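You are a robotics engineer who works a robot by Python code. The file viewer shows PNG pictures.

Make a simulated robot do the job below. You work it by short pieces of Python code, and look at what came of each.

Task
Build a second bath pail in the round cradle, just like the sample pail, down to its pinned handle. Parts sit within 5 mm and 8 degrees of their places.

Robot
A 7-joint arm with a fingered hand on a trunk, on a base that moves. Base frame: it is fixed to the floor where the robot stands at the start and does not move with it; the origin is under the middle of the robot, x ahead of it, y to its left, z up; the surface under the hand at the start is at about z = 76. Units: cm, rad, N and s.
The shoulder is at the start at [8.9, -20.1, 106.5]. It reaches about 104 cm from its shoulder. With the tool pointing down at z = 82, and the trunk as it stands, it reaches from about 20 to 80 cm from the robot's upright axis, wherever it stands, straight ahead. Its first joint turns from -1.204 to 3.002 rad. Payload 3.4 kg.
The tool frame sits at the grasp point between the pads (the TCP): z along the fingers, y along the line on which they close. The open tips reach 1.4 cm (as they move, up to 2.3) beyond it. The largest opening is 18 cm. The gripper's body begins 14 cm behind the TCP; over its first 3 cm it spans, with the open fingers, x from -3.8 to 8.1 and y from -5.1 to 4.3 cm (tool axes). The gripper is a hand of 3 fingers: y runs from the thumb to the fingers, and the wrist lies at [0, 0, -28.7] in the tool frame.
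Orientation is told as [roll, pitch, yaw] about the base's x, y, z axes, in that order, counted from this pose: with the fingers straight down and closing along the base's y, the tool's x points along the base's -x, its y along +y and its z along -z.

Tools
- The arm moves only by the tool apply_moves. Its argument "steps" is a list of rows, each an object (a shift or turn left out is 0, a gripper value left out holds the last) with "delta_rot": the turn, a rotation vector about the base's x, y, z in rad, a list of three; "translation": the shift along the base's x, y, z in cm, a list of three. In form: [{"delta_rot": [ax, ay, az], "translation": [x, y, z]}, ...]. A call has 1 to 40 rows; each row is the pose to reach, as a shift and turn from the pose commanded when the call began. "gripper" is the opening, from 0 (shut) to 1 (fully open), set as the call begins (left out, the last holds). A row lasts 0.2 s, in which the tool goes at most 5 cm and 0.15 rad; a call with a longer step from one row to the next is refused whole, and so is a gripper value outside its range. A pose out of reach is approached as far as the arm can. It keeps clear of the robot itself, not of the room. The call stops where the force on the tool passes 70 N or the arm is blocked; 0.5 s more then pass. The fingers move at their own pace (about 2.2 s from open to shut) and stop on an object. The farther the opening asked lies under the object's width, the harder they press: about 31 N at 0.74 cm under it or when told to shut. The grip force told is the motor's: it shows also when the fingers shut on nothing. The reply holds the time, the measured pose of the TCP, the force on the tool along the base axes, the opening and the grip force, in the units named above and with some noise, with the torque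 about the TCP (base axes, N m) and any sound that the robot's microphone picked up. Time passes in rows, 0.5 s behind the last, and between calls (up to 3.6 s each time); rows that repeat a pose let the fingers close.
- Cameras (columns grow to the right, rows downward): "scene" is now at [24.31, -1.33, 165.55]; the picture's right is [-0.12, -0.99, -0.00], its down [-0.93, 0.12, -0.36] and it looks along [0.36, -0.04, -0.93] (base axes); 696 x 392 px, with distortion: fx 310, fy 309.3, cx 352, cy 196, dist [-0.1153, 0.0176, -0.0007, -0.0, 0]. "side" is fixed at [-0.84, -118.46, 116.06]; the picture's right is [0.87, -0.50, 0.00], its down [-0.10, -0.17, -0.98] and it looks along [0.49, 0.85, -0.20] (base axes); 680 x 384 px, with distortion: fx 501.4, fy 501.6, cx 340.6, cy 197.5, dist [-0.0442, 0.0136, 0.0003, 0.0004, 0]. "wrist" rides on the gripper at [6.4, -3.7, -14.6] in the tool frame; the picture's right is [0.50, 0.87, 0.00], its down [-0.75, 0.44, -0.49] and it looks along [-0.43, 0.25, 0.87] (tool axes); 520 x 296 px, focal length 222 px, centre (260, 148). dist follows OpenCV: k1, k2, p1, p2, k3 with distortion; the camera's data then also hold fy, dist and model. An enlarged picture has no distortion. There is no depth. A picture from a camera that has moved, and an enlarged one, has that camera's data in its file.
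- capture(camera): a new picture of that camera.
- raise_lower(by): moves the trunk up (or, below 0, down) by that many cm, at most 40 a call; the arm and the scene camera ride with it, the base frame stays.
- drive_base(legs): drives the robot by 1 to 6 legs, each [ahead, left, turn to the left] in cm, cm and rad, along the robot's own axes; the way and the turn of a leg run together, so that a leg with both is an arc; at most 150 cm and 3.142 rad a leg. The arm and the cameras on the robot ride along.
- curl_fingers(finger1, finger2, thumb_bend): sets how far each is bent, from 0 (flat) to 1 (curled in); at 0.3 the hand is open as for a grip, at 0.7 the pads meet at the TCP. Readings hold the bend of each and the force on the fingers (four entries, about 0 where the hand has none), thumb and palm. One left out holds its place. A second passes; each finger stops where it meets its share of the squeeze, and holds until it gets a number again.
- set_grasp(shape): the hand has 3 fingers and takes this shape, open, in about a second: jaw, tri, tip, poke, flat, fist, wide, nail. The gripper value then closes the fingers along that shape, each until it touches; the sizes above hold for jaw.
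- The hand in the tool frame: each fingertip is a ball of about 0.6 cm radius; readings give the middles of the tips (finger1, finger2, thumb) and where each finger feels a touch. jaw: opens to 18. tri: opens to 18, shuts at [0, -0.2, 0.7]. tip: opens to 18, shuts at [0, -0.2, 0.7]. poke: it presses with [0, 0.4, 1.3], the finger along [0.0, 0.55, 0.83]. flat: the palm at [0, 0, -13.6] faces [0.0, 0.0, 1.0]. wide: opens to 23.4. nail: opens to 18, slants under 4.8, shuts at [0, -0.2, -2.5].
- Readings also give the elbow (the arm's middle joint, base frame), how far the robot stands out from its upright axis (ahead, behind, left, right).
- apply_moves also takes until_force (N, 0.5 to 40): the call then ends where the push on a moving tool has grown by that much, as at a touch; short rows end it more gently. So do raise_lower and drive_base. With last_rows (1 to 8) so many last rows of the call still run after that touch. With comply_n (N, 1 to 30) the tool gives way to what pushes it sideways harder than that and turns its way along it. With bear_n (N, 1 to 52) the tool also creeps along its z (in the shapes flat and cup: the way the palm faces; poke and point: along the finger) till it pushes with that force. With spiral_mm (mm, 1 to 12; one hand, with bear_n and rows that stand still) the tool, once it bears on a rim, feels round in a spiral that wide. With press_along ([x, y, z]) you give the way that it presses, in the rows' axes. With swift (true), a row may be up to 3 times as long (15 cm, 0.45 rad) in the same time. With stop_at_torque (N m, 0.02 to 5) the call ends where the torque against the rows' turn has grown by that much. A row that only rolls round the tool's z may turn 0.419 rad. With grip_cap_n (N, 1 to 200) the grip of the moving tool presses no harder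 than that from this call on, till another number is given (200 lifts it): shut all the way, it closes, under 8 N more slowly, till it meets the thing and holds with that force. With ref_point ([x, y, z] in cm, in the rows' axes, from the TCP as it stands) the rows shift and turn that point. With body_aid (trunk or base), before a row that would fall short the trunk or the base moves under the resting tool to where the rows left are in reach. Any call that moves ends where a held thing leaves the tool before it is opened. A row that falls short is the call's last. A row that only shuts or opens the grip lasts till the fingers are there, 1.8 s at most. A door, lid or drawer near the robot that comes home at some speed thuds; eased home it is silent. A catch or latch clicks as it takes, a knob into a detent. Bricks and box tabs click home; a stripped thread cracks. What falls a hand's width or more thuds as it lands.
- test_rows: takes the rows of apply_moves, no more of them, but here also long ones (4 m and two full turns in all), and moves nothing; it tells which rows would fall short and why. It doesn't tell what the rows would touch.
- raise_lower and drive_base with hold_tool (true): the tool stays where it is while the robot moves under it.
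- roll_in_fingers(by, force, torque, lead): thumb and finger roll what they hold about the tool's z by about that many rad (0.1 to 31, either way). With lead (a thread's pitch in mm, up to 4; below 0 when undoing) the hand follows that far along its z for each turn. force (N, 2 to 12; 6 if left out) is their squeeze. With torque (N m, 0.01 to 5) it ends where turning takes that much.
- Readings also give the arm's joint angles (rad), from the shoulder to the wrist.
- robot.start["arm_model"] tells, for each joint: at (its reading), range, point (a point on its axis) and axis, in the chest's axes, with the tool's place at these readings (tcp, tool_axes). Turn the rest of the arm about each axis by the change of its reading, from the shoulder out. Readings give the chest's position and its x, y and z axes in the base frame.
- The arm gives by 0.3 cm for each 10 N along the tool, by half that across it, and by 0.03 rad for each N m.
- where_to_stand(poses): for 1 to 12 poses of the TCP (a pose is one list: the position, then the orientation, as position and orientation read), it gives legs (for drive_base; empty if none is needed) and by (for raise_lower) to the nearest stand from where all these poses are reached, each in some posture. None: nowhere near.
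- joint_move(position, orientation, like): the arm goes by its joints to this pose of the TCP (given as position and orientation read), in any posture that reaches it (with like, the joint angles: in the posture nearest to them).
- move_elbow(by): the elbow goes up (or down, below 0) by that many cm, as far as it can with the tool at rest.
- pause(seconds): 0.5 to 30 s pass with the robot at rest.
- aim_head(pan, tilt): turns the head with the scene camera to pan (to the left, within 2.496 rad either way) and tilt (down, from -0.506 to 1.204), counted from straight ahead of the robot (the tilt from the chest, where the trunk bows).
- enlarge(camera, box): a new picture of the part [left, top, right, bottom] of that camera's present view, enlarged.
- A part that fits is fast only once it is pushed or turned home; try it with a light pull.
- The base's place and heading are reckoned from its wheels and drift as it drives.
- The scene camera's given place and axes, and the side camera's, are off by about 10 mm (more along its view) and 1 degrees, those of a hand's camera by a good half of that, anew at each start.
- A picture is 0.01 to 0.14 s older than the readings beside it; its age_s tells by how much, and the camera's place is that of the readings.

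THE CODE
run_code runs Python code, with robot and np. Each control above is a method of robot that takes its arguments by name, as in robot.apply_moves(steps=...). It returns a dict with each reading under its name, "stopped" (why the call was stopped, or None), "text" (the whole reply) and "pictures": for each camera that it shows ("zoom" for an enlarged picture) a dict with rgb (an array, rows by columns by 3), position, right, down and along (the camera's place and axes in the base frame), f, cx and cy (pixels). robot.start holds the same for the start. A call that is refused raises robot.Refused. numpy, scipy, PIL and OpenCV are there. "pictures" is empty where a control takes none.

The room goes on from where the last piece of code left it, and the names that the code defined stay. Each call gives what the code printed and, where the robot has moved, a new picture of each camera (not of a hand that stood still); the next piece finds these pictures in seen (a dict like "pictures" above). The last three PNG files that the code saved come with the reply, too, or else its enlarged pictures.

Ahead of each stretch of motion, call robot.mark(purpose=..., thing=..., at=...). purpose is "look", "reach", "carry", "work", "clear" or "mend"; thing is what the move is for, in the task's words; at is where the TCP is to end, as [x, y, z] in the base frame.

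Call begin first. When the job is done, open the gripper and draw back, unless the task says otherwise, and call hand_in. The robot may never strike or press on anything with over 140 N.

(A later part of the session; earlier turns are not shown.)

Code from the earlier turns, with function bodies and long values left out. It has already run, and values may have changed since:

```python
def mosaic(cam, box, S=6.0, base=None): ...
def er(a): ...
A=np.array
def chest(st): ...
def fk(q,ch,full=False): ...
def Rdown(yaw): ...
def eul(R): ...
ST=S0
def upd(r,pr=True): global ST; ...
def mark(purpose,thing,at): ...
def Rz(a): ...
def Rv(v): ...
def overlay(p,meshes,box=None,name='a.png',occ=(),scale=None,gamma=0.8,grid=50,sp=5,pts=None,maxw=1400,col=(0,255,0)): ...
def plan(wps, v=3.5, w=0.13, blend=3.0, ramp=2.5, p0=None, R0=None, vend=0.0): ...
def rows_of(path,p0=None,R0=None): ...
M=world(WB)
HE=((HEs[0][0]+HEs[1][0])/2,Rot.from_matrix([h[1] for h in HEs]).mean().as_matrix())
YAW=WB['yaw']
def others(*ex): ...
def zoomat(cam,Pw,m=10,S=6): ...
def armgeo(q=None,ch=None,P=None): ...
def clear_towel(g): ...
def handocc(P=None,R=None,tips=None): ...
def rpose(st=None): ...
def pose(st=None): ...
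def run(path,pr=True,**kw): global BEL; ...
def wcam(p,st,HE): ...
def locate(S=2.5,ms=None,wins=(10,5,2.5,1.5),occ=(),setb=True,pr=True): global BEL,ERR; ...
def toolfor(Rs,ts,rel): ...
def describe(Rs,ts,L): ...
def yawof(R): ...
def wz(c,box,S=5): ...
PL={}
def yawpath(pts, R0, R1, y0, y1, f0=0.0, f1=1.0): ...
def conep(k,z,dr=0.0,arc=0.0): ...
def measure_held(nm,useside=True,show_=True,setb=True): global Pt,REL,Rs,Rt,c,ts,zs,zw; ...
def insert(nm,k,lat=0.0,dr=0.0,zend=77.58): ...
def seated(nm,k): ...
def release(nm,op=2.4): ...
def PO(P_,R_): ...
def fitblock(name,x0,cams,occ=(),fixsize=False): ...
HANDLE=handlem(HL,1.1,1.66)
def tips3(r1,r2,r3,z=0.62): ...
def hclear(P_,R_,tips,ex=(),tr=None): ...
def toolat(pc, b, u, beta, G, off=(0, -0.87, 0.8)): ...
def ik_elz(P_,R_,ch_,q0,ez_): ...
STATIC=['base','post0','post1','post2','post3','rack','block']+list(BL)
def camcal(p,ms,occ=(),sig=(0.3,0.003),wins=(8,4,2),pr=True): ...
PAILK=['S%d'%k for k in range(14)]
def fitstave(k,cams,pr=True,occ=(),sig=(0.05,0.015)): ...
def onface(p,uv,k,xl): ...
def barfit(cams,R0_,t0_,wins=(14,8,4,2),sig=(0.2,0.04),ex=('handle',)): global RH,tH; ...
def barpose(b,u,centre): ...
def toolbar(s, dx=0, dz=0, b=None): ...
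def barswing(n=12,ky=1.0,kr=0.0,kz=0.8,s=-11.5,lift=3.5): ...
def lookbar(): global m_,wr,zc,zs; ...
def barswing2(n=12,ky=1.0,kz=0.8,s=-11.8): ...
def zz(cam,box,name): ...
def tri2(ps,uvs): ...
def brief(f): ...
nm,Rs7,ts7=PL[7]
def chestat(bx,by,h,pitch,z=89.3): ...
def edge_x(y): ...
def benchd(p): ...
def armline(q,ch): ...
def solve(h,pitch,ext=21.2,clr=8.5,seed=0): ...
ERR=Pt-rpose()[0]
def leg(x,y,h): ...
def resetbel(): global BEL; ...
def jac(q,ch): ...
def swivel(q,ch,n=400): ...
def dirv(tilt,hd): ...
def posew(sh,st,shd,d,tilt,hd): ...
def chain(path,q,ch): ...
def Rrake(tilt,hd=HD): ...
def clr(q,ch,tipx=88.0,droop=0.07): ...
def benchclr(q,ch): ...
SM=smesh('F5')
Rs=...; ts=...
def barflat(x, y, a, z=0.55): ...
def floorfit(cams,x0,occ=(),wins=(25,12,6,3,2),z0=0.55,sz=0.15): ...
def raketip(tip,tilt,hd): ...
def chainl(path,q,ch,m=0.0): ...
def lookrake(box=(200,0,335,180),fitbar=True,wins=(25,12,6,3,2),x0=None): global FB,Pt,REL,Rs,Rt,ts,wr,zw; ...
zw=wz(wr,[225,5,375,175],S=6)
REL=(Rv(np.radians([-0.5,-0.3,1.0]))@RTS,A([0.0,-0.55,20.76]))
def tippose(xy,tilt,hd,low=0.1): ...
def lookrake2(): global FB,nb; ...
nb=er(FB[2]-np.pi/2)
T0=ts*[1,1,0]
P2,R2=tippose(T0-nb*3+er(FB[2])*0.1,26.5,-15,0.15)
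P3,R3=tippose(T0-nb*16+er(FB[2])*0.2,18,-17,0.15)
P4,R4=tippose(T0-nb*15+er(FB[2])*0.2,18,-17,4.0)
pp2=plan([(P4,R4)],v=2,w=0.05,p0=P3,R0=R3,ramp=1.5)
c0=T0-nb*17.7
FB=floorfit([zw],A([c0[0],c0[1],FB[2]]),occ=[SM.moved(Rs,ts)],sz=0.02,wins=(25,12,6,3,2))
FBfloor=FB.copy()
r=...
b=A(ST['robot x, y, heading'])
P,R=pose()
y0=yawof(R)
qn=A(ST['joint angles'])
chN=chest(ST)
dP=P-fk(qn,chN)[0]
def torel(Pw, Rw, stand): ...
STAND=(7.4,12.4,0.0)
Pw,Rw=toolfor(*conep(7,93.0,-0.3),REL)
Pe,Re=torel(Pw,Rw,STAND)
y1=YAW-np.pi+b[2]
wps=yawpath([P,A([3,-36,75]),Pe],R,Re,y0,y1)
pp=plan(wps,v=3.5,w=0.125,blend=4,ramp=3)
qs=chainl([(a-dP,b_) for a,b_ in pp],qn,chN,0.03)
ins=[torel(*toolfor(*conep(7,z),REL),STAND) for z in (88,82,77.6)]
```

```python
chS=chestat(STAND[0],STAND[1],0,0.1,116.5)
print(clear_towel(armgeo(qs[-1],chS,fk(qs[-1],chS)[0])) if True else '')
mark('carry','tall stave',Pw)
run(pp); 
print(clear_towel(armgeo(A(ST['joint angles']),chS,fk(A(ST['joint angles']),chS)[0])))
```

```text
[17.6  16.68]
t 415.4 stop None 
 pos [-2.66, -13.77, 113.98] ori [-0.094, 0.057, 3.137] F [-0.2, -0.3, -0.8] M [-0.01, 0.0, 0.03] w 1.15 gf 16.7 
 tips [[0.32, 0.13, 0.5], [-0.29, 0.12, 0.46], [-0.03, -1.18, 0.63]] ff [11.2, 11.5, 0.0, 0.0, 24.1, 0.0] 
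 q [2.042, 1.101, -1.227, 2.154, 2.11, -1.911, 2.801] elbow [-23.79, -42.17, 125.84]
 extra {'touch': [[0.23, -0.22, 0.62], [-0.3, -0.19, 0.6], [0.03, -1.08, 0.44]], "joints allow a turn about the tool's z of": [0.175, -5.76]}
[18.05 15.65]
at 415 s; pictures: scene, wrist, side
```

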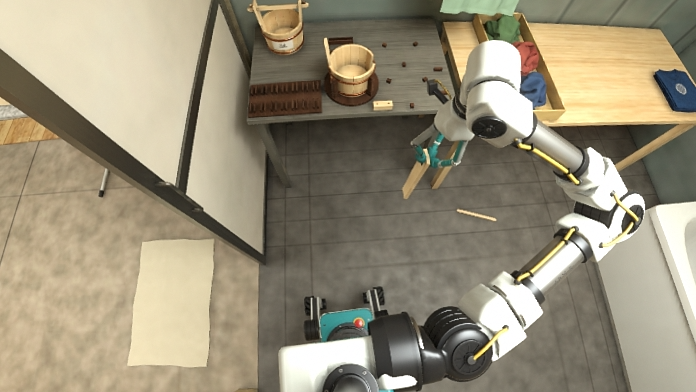

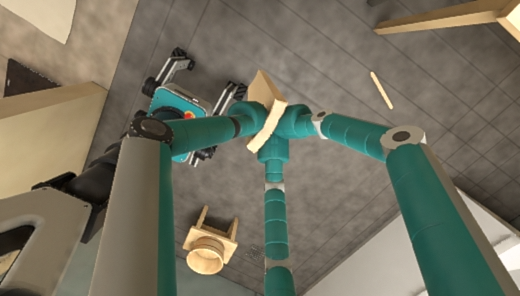

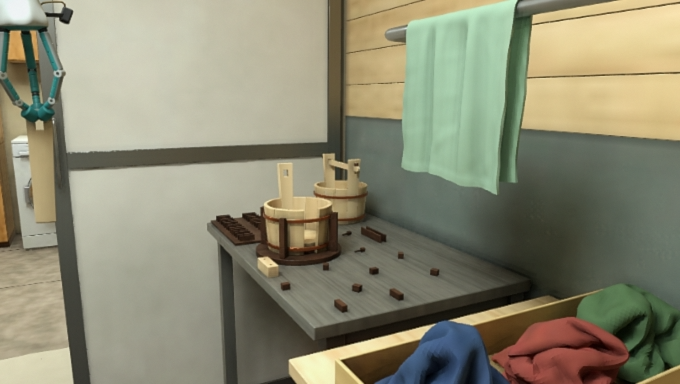

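```python
lg=leg(*STAND); print(lg)
r=robot.drive_base(legs=[lg]); upd(r); resetbel(); print(ST['robot x, y, heading'],pose()[0],ST['chest position'])
P,R=pose(); S0_=SM.moved(R@REL[0],P+R@REL[1])
c,Pt,Rt=locate(2.5,None,(45,30,20,10,5,2.5,1.5),occ=[S0_])
overlay(c,list(M.values()),name='a.png',occ=handocc()[:-1],maxw=1300)
print(Pt,eul(Rt))
```

```text
[55.82, 1.36, -0.026]
t 418.7 stop None 
 pos [52.92, -11.89, 113.95] ori [-0.094, 0.056, 3.127] F [0.3, -0.9, 0.4] M [0.03, -0.03, 0.0] w 1.15 gf 16.6 
 tips [[0.32, 0.13, 0.5], [-0.29, 0.12, 0.46], [-0.03, -1.18, 0.63]] ff [11.4, 11.6, 0.0, 0.0, 22.7, 0.0] 
 q [2.044, 1.1, -1.225, 2.155, 2.112, -1.911, 2.803] elbow [31.81, -40.15, 125.82]
 extra {'touch': [[0.21, -0.16, 0.51], [-0.3, -0.28, 0.63], [-0.02, -1.13, 0.51]]}
[7.79, 12.53, 0.014] [ 53.15 -12.43 113.77] [11.1, 11.91, 117.43]
n [642] med 0.39 in1px 0.83
true-believed [-0.82 -0.2   0.1 ] [-0.13  0.11 -0.57] true-reported [-0.59 -0.74 -0.08] [-0.13  0.11 -0.57]
a.png box [0, 0, 1300, 740] scale 1.000
[ 52.33 -12.63 113.87] [-0.09  0.05  3.12]
at 419 s; pictures: scene, wrist, side, a.png
```

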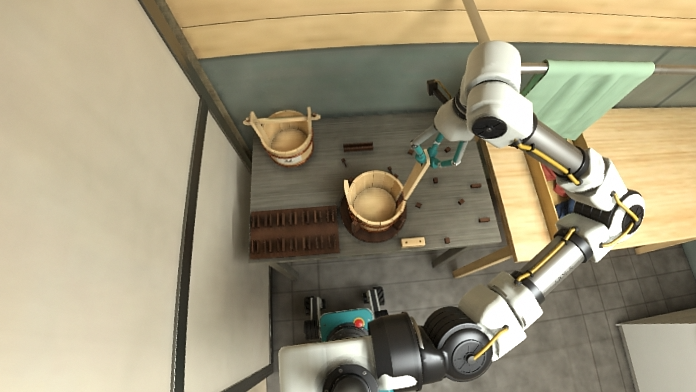

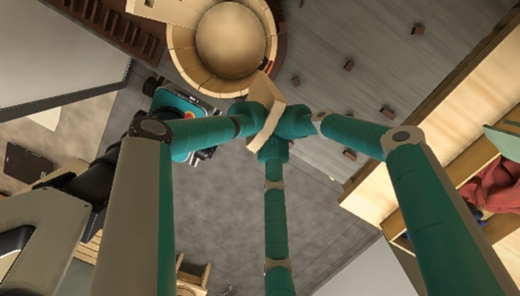

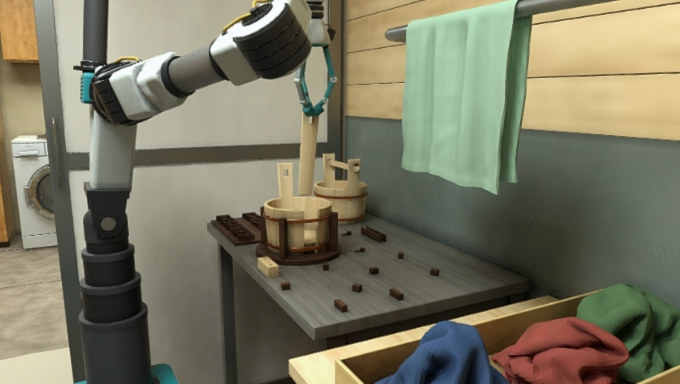

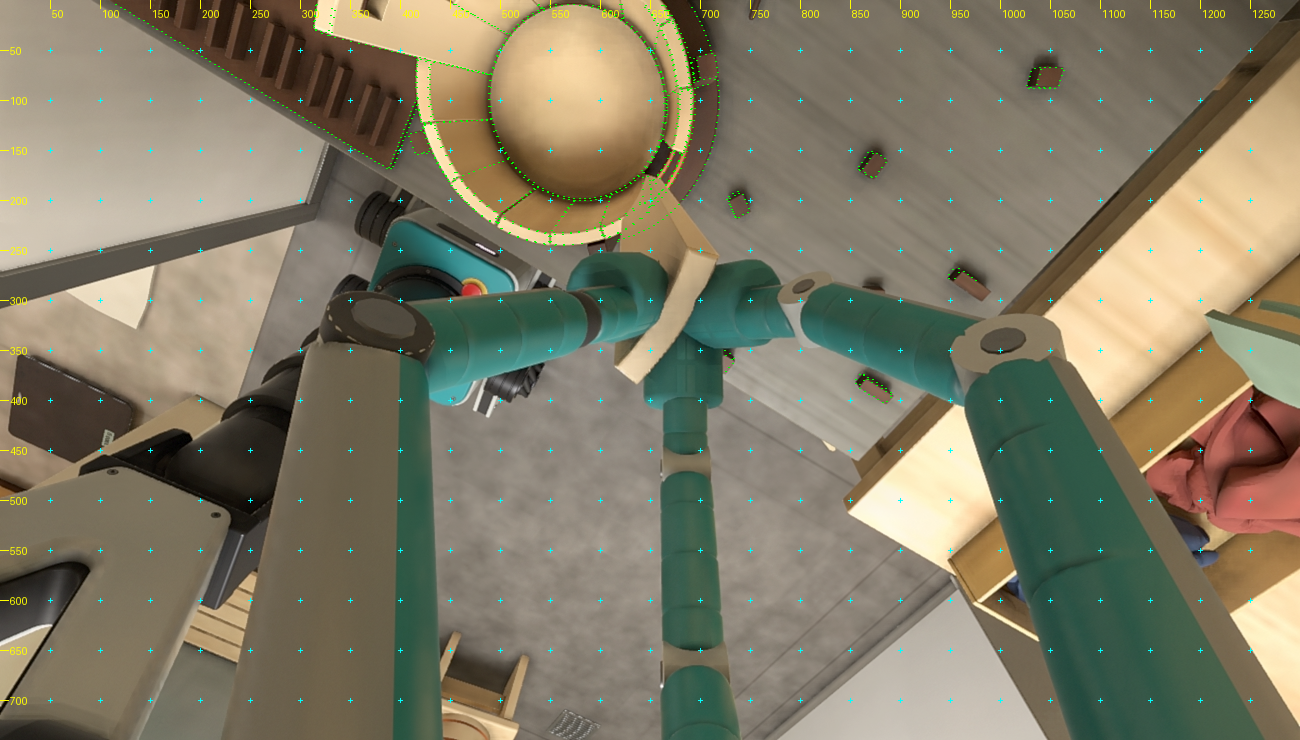

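```python
ERR=Pt-rpose()[0]
measure_held('F5')
zs=zoomat('side',np.r_[M['S6'].V,M['S8'].V],10)
zc=zoomat('scene',np.r_[M['S6'].V,M['S8'].V,M['S0'].V,M['base'].V],15)
print(len(STATIC),len(PAILK),type(STATIC[0]))
Sh=SM.moved(pose()[1]@REL[0],pose()[0]+pose()[1]@REL[1])
zw=wz(c,[215,20,300,110],S=6)
for k in (6,8): 
    print('old',describe(PL[k][1],PL[k][2],11.93)); old=PL[k]; oldM=M['S%d'%k]
    fitstave(k,[zw,zs],occ=[Sh])
overlay(zs,[M['S6'],M['S8'],Sh,M['hoopL'],M['hoopS']],name='c.png',maxw=1000,occ=others('S6','S8','hoopL','hoopS'))
```

```text
n [763] med 0.39 in1px 0.83
true-believed [-0.03 -0.03 -0.01] [ 0.05 -0.07 -0.01] true-reported [-0.62 -0.77 -0.09] [-0.08  0.04 -0.58]
n [222, 315] med 0.56 in1px 0.75
slot 7 foot r 8.03 z 93.13 lat -1.51 | top r 9.75 lat -0.54 | lean 5.0 side 2.6 twist 1.0
in hand [-1.9  -0.59 20.8 ] [-0.28 -5.67  0.29]
a.png box [0, 0, 520, 600] scale 1.538
b.png box [205, 0, 455, 595] scale 1.800
15 14 <class 'str'>
old slot 6 foot r 7.37 z 77.62 lat +0.00 | top r 8.56 lat -0.03 | lean 5.7 side -0.1 twist -0.1
slot 6 foot r 7.33 z 77.62 lat -0.07 | top r 8.60 lat -0.02 | lean 6.1 side 0.2 twist -0.0
old slot 8 foot r 7.42 z 77.64 lat +0.04 | top r 8.44 lat -0.02 | lean 4.9 side -0.3 twist -0.5
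slot 8 foot r 7.42 z 77.64 lat +0.05 | top r 8.50 lat +0.04 | lean 5.2 side -0.1 twist 0.2
c.png box [0, 0, 681, 422] scale 1.468
at 419 s; pictures: a.png, b.png, c.png
```

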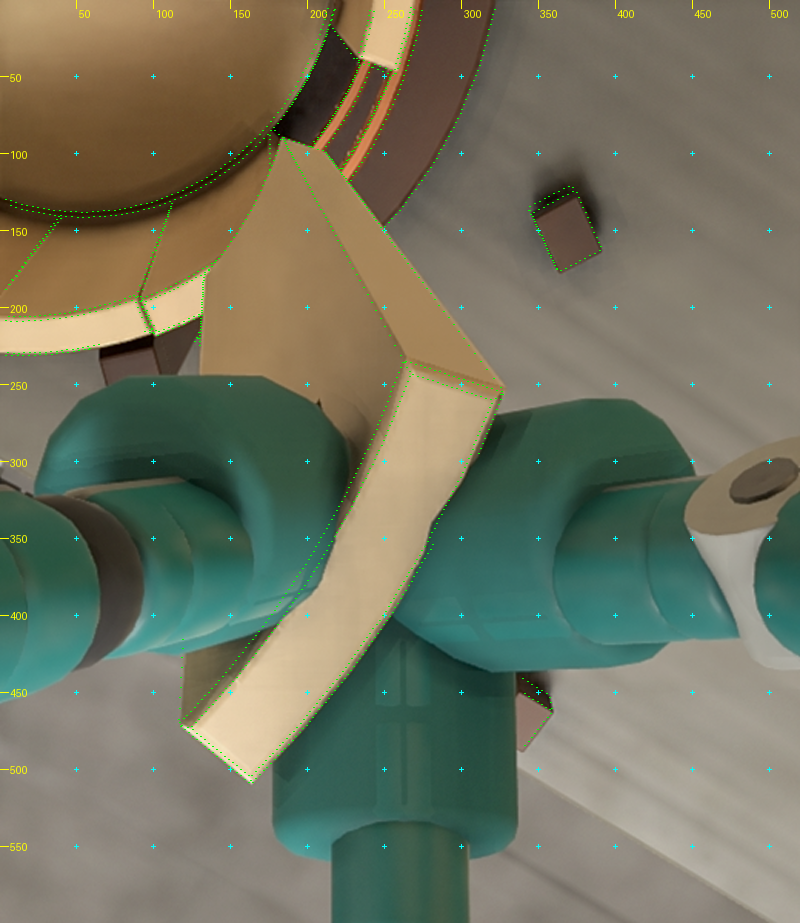

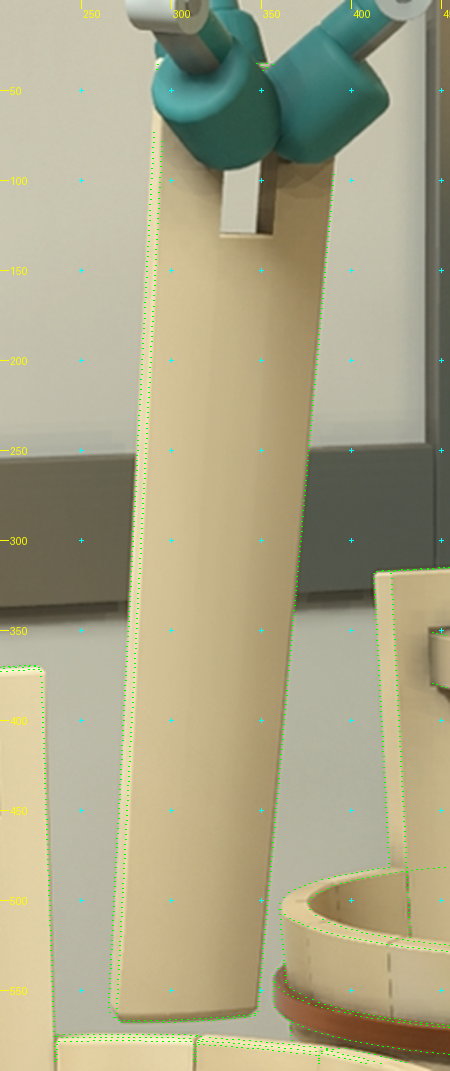

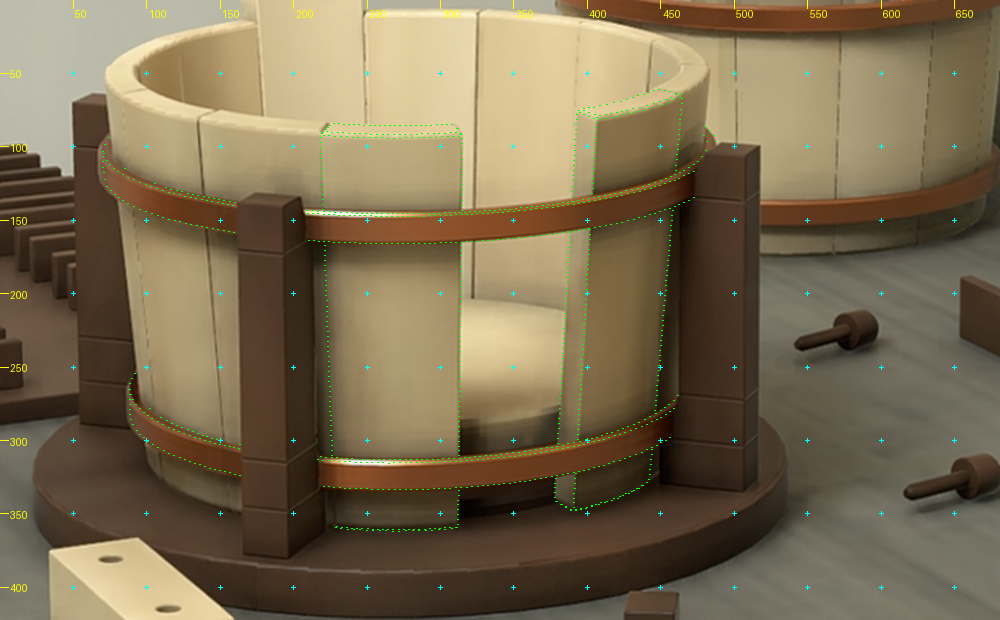

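```python
Pa,Ra=toolfor(*conep(7,90.3,-0.12),REL)
pp=plan([(Pa,Ra)],v=1.5,w=0.04,ramp=1.5); print(len(pp),robot.test_rows(steps=rows_of(pp))['text'].split('\n')[0])
mark('carry','tall stave',Pa)
run(pp+[pp[-1]],pr=False); print(ST['stopped'],ST['joint angles'])
measure_held('F5')
print(conep(7,90.3,-0.12)[1])
```

```text
4 every row is in reach
None [2.054, 1.157, -1.312, 2.234, 2.033, -1.822, 2.791]
n [819] med 0.37 in1px 0.83
true-believed [ 0.02 -0.03 -0.09] [-0.12 -0.03  0.1 ] true-reported [-0.74 -0.91 -0.24] [-0.1   0.03 -0.64]
n [221, 309] med 0.40 in1px 0.78
slot 7 foot r 8.42 z 90.20 lat -0.09 | top r 10.29 lat +0.06 | lean 5.0 side 0.4 twist 0.4
in hand [-2.02 -0.64 20.8 ] [-0.11 -6.08 -0.02]
a.png box [0, 0, 520, 600] scale 1.538
b.png box [225, 0, 457, 591] scale 1.800
[ 53.09 -10.71  90.3 ]
at 420 s; pictures: scene, wrist, side, a.png, b.png
```

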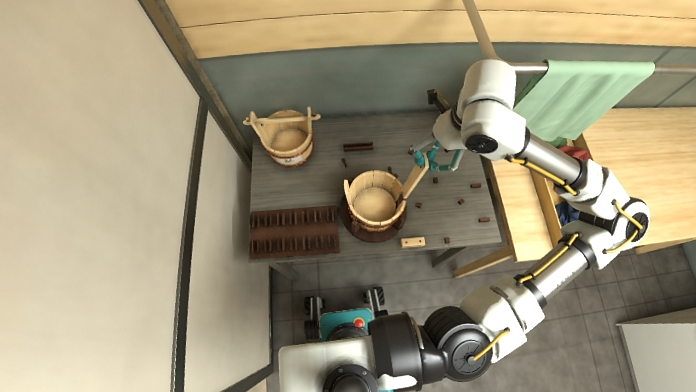

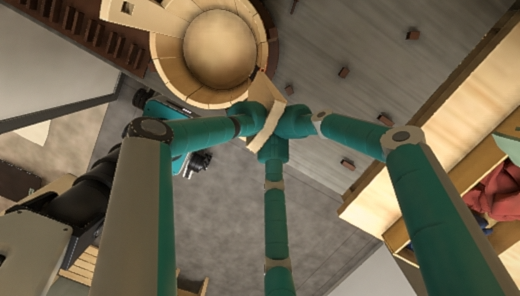

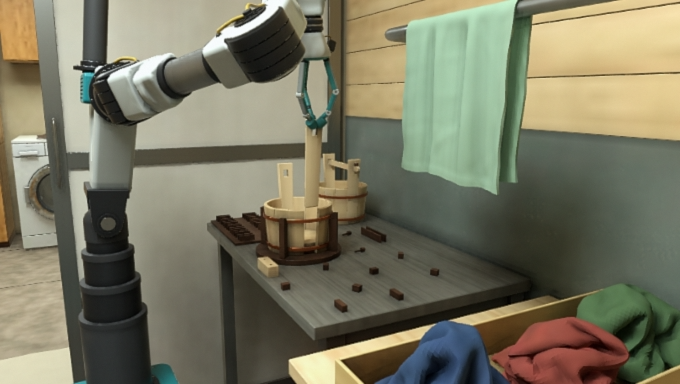

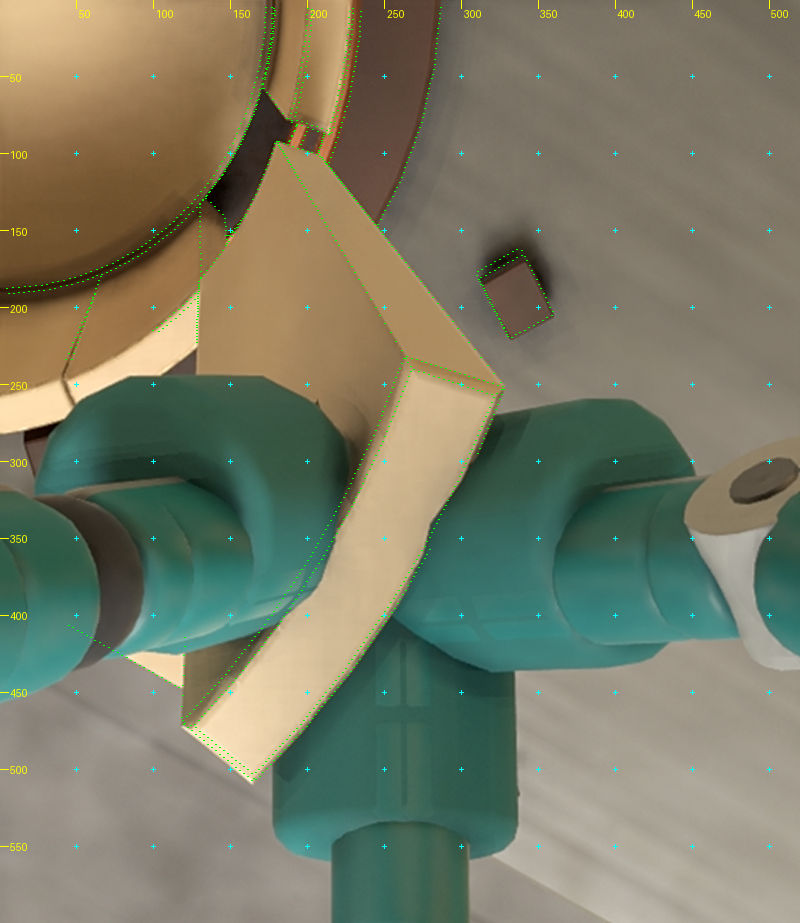

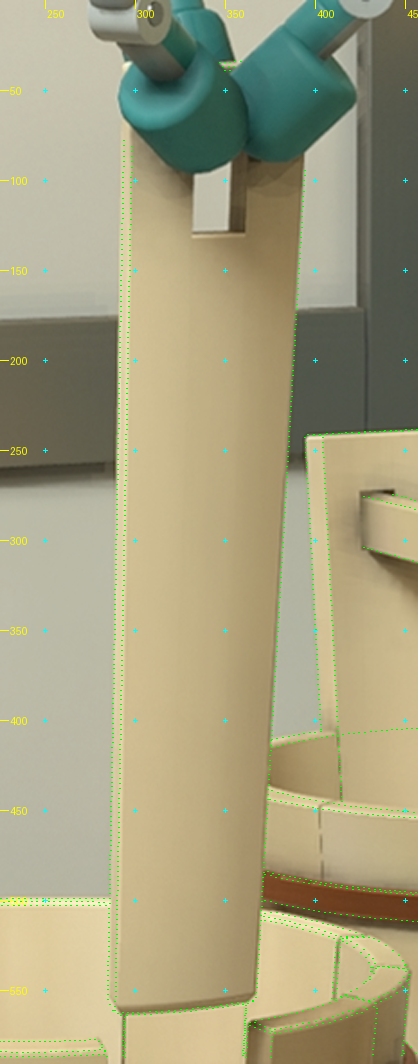

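```python
wps=[toolfor(*conep(7,88.0,-0.15,0.05),REL)+(1.0,),toolfor(*conep(7,86.0,-0.12,0.08),REL)+(1.2,),toolfor(*conep(7,81.8,-0.08,0.1),REL)+(1.4,)]
pp=plan(wps,v=1.4,w=0.04,blend=0.3,ramp=1.5); print(len(pp),robot.test_rows(steps=rows_of(pp))['text'].split('\n')[0])
mark('carry','tall stave',toolfor(*conep(7,77.6),REL)[0])
run(pp+[pp[-1]],pr=False); print(ST['stopped'],ST['wrist_force'],ST['joint angles'])
measure_held('F5')
```

```text
9 every row is in reach
None [0.5, 0.7, 0.2] [1.901, 1.213, -1.375, 2.367, 1.861, -1.682, 2.803]
n [905] med 0.47 in1px 0.83
true-believed [ 0.01 -0.01  0.12] [ 0.03 -0.08 -0.29] true-reported [-0.65 -0.85 -0.11] [ 0.08  0.11 -0.71]
n [208, 271] med 0.36 in1px 0.82
slot 7 foot r 7.62 z 82.05 lat +0.09 | top r 9.55 lat +0.14 | lean 5.2 side 0.1 twist 0.6
in hand [-2.06 -0.72 20.67] [ 0.04 -6.24 -0.17]
a.png box [0, 0, 520, 600] scale 1.538
b.png box [226, 0, 454, 576] scale 1.800
at 422 s; pictures: scene, wrist, side, a.png, b.png
```

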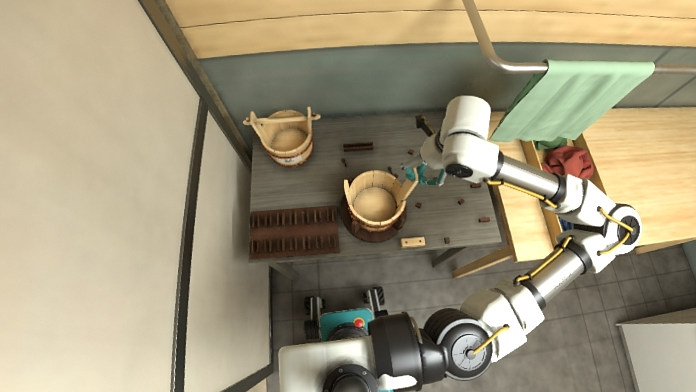

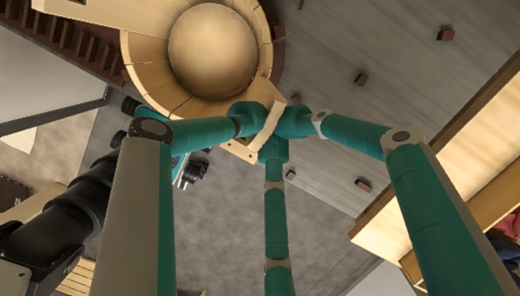

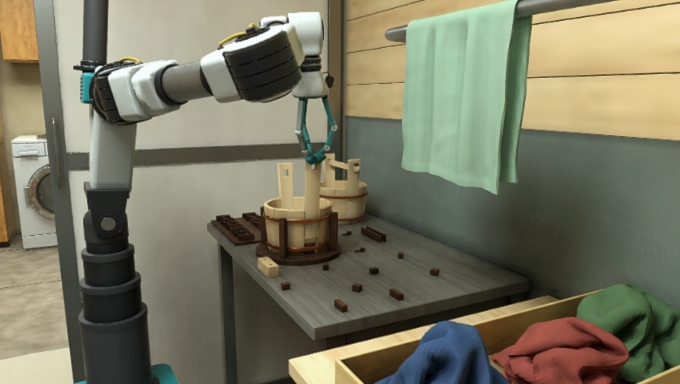

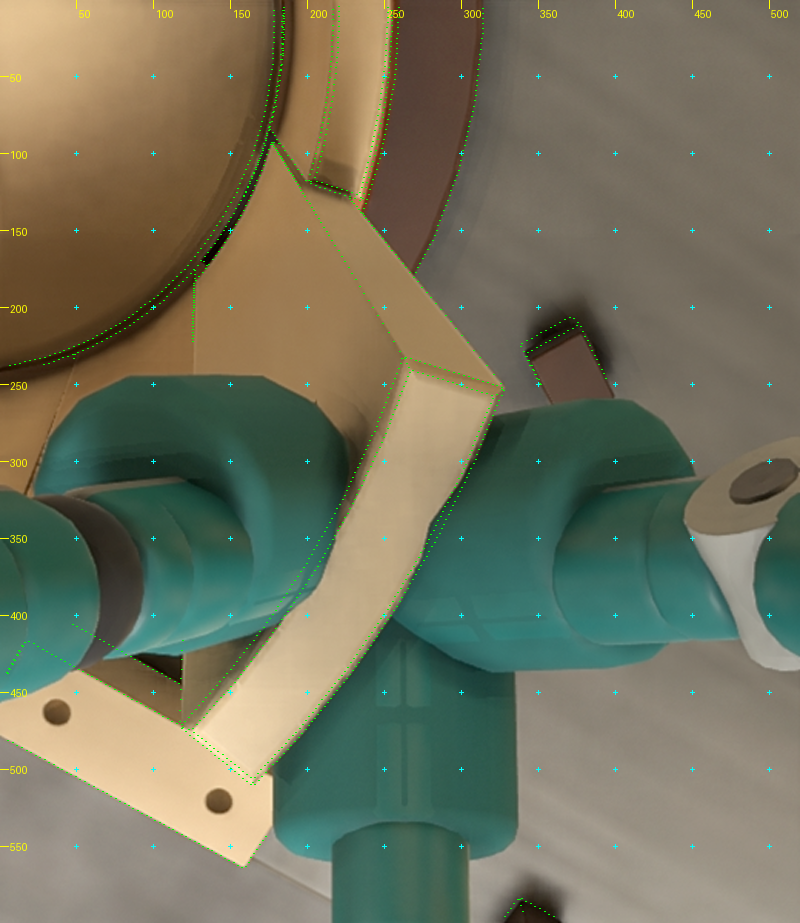

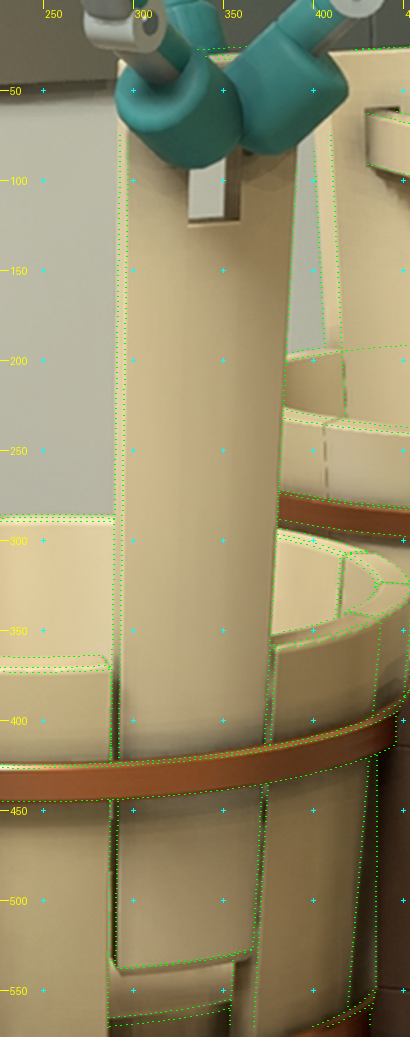

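```python
REL=(REL[0],REL[1]+A([0,0,0.08]))
insert('F5',7,lat=0.0)
seated('F5',7)
```

```text
inserted None [0.68, 0.14, 0.12] [11.4, 12.3, 0.0, 0.0, 21.2, 0.0] 8 rows
n [890] med 0.50 in1px 0.81
true-believed [ 0.02 -0.14  0.08] [0.3  0.06 0.08] true-reported [-0.58 -0.82  0.01] [ 0.15  0.06 -0.6 ]
n [180, 216] med 0.34 in1px 0.90
slot 7 foot r 7.41 z 77.79 lat -0.06 | top r 9.42 lat +0.01 | lean 5.4 side 0.2 twist 0.1
in hand [-2.1  -0.76 20.63] [ 0.13 -6.35 -0.22]
a.png box [0, 0, 520, 600] scale 1.538
b.png box [226, 0, 455, 568] scale 1.800
at 424 s; pictures: scene, wrist, side, a.png, b.png
```

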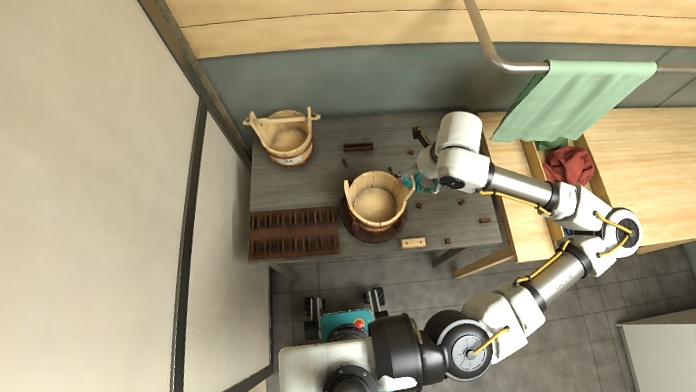

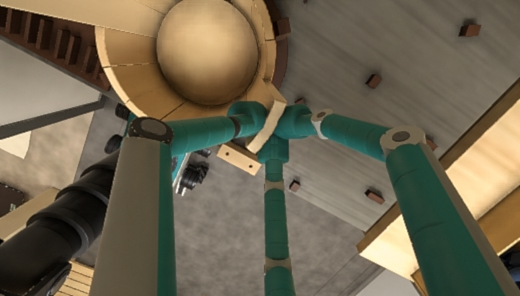

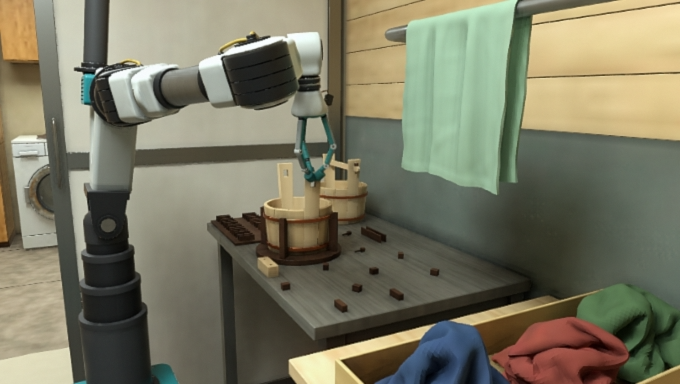

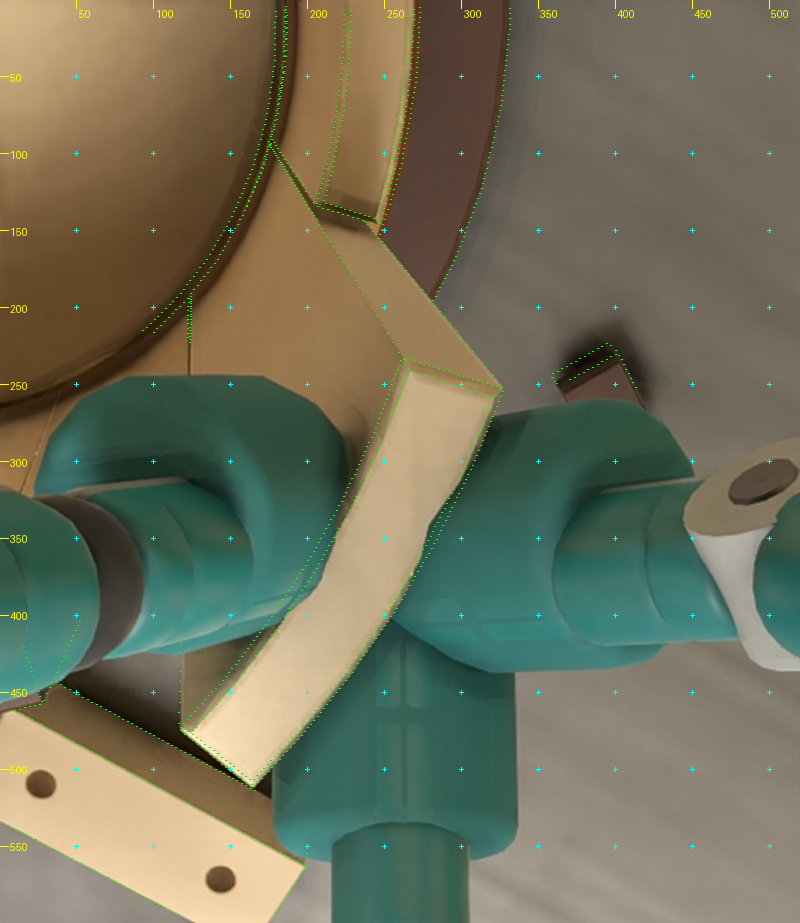

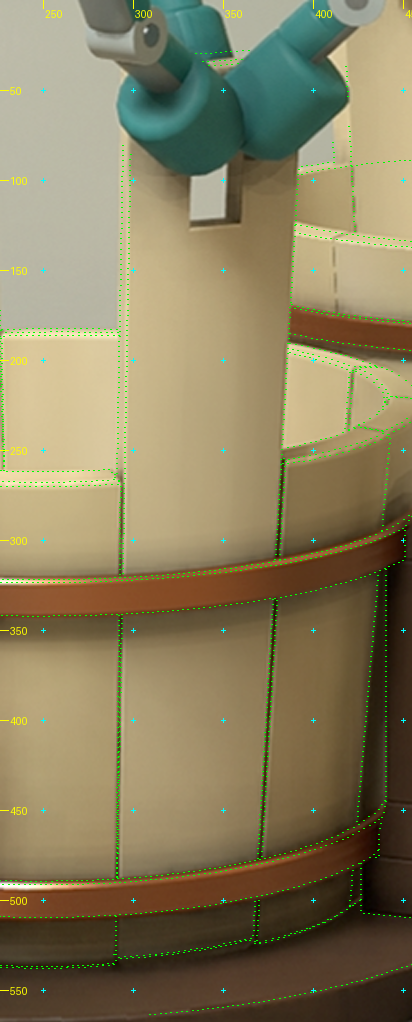

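```python
P,R=pose()
mark('carry','tall stave',P-[0,0,0.15])
run([(P-Rs7[:,2]*0.15,R)],pr=False); print(ST['wrist_force'])
release('F5',2.7)
P,R=pose()
pp=plan([(P+Rs7[:,2]*2.0,R,1.2),(P+Rs7[:,2]*5.5,R)],v=2.5,blend=0.3)
mark('clear','tall stave',pp[-1][0])
run(pp,pr=False); print(ST['stopped'],ST['joint angles'])
c,Pt,Rt=locate(2.5)
zs=zoomat('side',np.r_[M['S7'].V,M['S0'].V],10)
zw=wz(c,[215,20,320,130],S=6)
fitstave(7,[zw,zs])
overlay(zs,[M['S7'],M['S6'],M['S8']],name='a.png',maxw=800,occ=others('S6','S7','S8'))
```

```text
[-1.3, 1.3, 3.4]
released 2.73 [0.0, 0.0, 0.1, 0.0, 0.0, 0.1] [0.05, -0.21, 1.03]
None [1.957, 1.213, -1.391, 2.358, 1.897, -1.695, 2.81]
n [975] med 0.44 in1px 0.82
true-believed [-0.06  0.27 -0.07] [-0.19  0.04  0.08] true-reported [-0.57 -0.79 -0.14] [ 0.02  0.09 -0.57]
slot 7 foot r 7.39 z 77.63 lat -0.06 | top r 9.44 lat -0.02 | lean 5.5 side 0.1 twist 0.3
a.png box [0, 0, 681, 681] scale 1.175
at 428 s; pictures: scene, wrist, side, a.png
```

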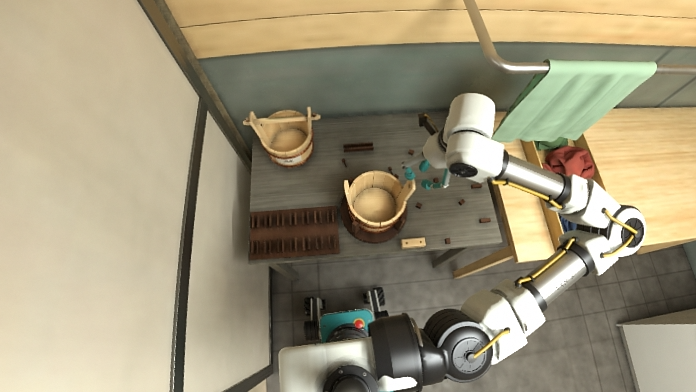

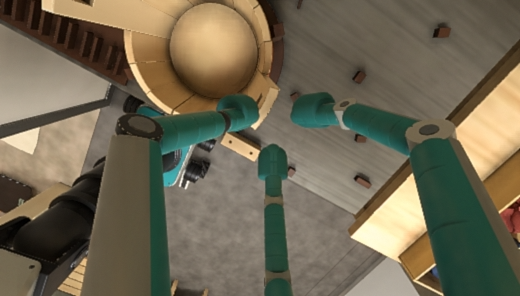

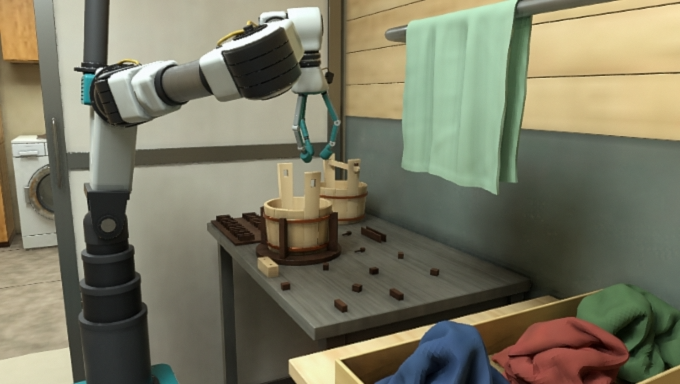

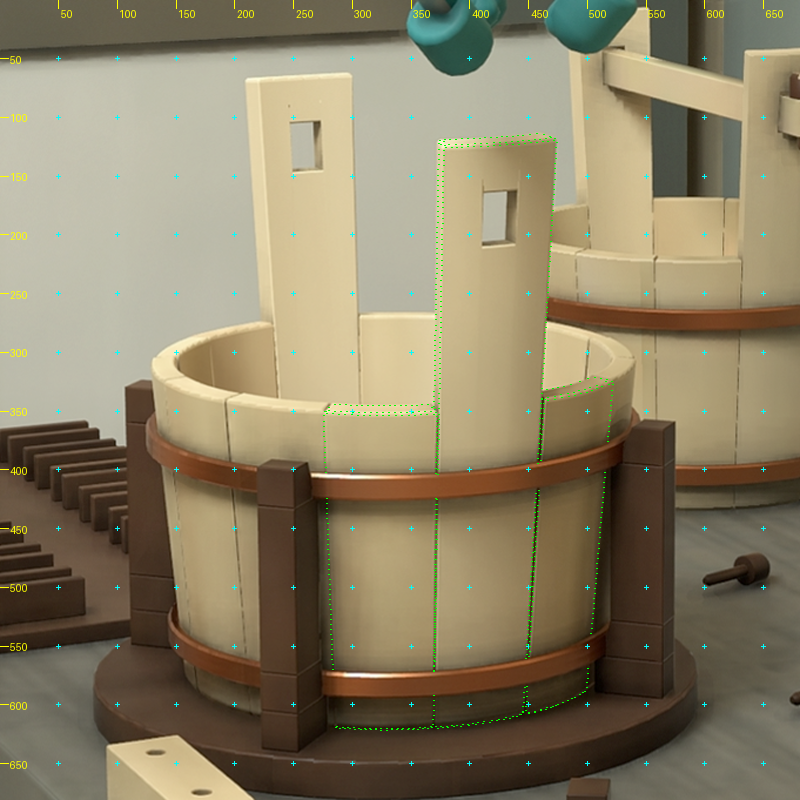

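```python
ERR=Pt-rpose()[0]
lg=leg(-38,-52,0.0); print(lg)
mark('reach','handle',[12.8,-76.7,1.5])
r=robot.drive_base(legs=[lg]); upd(r); resetbel(); print(ST['robot x, y, heading'],pose()[0])
wr=wcam(mosaic('wrist',[0,0,520,296],S=2.5),ST,HE)
overlay(wr,[HANDLE.moved(*barflat(*FBfloor))],name='a.png',maxw=1300)
```

```text
[-46.2, -64.22, -0.014]
t 432.3 stop None 
 pos [7.51, -76.83, 103.71] ori [-0.09, 0.106, 3.083] F [0.4, -0.5, -0.6] M [0.0, 0.03, 0.0] w 2.76 gf 0.0 
 tips [[1.66, 1.04, 0.76], [-1.66, 0.98, 0.69], [-0.03, -1.94, 0.68]] ff [0.0, 0.0, 0.0, 0.0, 0.0, 0.1] 
 q [1.958, 1.208, -1.391, 2.358, 1.895, -1.695, 2.815] elbow [-17.23, -106.76, 122.44]
[-37.49, -51.81, -0.004] [  6.94 -77.62 103.57]
a.png box [0, 0, 1300, 740] scale 1.000
at 432 s; pictures: scene, wrist, side, a.png
```

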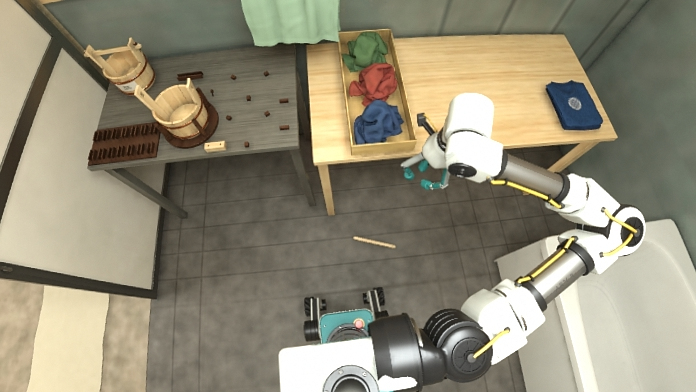

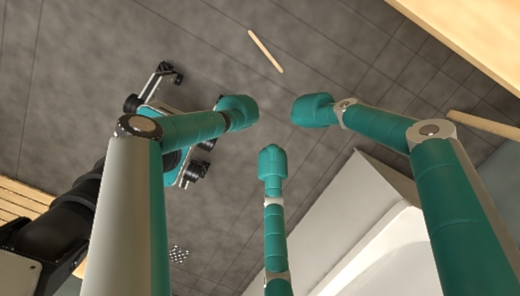

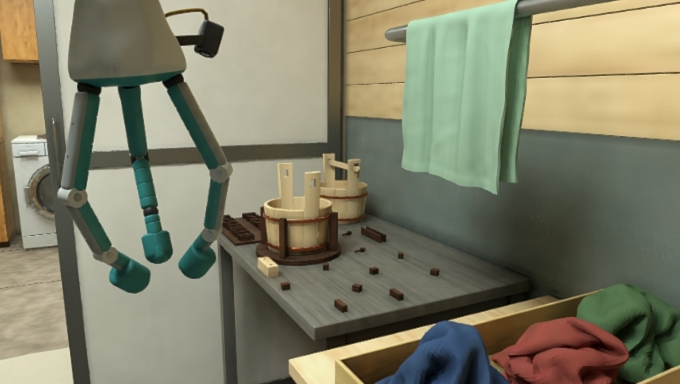

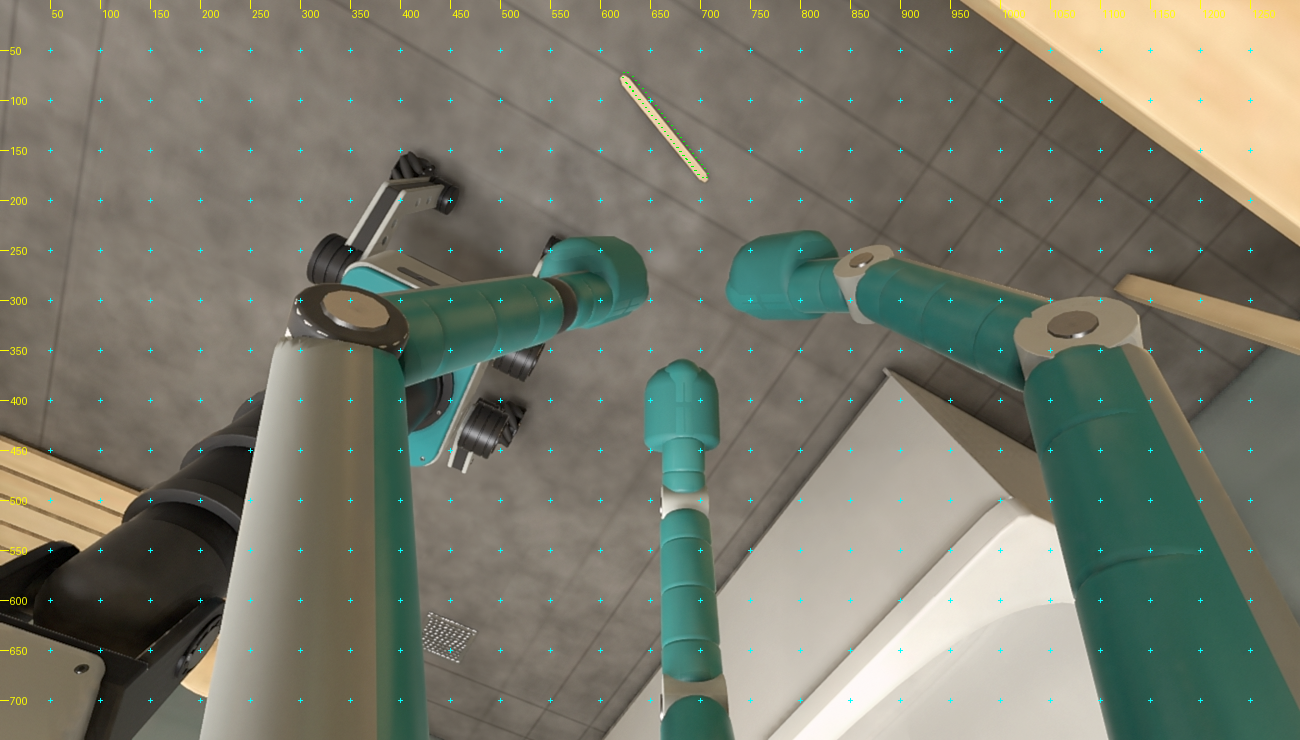

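```python
zw=wz(wr,[235,15,300,90],S=6)
FB=floorfit([zw],FBfloor[:3]+[-0.7,0,0],sz=0.02,wins=(15,8,4,2)); print(FB,np.degrees(FB[2]))
EOFF=3.0
def floorgrasp(FB,tilt=6.0,z=0.0):
    b_=er(FB[2]); Rg=Rdown(FB[2])@Rv(A([np.radians(tilt),0,0]))
    pc=A([FB[0],FB[1],0.55+z])-b_*EOFF
    return pc-Rg@A([0,-0.9,0.6]),Rg
Pg,Rg=floorgrasp(FB); print(Pg,Rg, 'pair',Pg+Rg@A([0,0.15,0.48]),'thumb',Pg+Rg@A([0,-2.0,0.72]))
P,R=pose(); y0=yawof(R)-2*np.pi if yawof(R)>0 else yawof(R); dn=ST['trunk travel left (down, up)'][0]; print(y0,dn)
qn=A(ST['joint angles']); chN=chest(ST); dP=P-fk(qn,chN)[0]
Pe=Pg+[0,0,10-dn]
wps=yawpath([P,A([5,-77,70]),Pe],R,Rg,y0,FB[2])
pp=plan(wps,v=4.2,w=0.147,blend=3,ramp=2.5); print(len(pp))
qs=chainl([(a-dP,b_) for a,b_ in pp],qn,chN,0.03)
for i in list(range(0,len(pp),5))+[len(pp)-1]: print(pp[i][0],qs[i],armline(qs[i],chN)[3],round(benchclr(qs[i],chN),1))
print(robot.test_rows(steps=rows_of(pp))['text'])
b=A(ST['robot x, y, heading']); q_=qs[-1]
for f_ in np.linspace(0,1,8)[1:]:
    z=chN[0][2]+dn*f_; pit=np.interp(z,[89.3,95.4,106.9,114,121],[0.59,0.46,0.237,0.129,0.06]); ch_=chestat(b[0],b[1],b[2],pit,z)
    q_=chainl([(Pe+[0,0,dn*f_]-dP,Rg)],q_,ch_,0.03)[-1]
print(q_,armline(q_,ch_)[3],benchclr(q_,ch_)); q_=chainl([(Pg-dP,Rg)]*3,q_,ch_,0.03)[-1]; print(q_,armline(q_,ch_)[3],benchclr(q_,ch_))
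```

```text
n [187] med 0.16 in1px 0.99
[ 13.15 -73.82   1.21   0.55] 69.47696492502216
[ 11.2  -76.29   1.05] [[-0.35 -0.93  0.1 ]
 [-0.94  0.35 -0.04]
 [ 0.   -0.1  -0.99]] pair [ 11.11 -76.26   0.56] thumb [ 13.13 -77.01   0.55]
-3.190637659144994 -27.8
33
[  6.91 -77.61 103.09] [ 1.95  1.21 -1.39  2.36  1.89 -1.69  2.77] [ -20.09 -108.15  120.57] 39.5
[  6.35 -77.43  93.33] [ 1.75  1.25 -1.48  2.37  1.75 -1.55  2.07] [ -20.84 -108.58  117.89] 30.7
[  5.73 -77.23  82.66] [ 1.57  1.18 -1.61  2.32  1.57 -1.45  1.34] [ -18.56 -107.73  115.46] 21.7
[  5.12 -77.04  72.  ] [ 1.42  1.07 -1.77  2.23  1.33 -1.37  0.68] [ -15.01 -105.83  112.37] 15.1
[  6.7  -76.81  61.49] [ 1.31  0.91 -1.92  2.05  1.1  -1.24  0.04] [ -10.95 -102.61  108.77] 11.0
[  8.78 -76.57  51.01] [ 1.23  0.77 -2.09  1.8   0.9  -1.01 -0.58] [ -7.83 -98.78 105.08] 10.6
[ 10.85 -76.33  40.62] [ 1.14  0.59 -2.26  1.47  0.82 -0.67 -1.19] [ -5.3  -93.68 100.97] 10.1
[ 11.2  -76.29  38.85] [ 1.13  0.56 -2.29  1.4   0.82 -0.61 -1.3 ] [ -4.89 -92.5  100.14] 10.3
every row is in reach
fingertips at the last pose, as now bent (base frame): [[10.3, -76.8, 38.2], [11.5, -73.6, 38.2], [13.7, -76.3, 38.5]]
[ 1.4   0.77 -2.14  1.7   0.41 -0.8  -1.11] [  0.28 -98.94  69.66] 18.880763047937126
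[ 1.25  0.58 -2.13  1.29  0.41 -0.59 -1.1 ] [ -0.   -93.28  63.21] 21.006265554359178
at 432 s; pictures: scene, wrist, side, 2157_zoom.png, 2158_zoom.png
```

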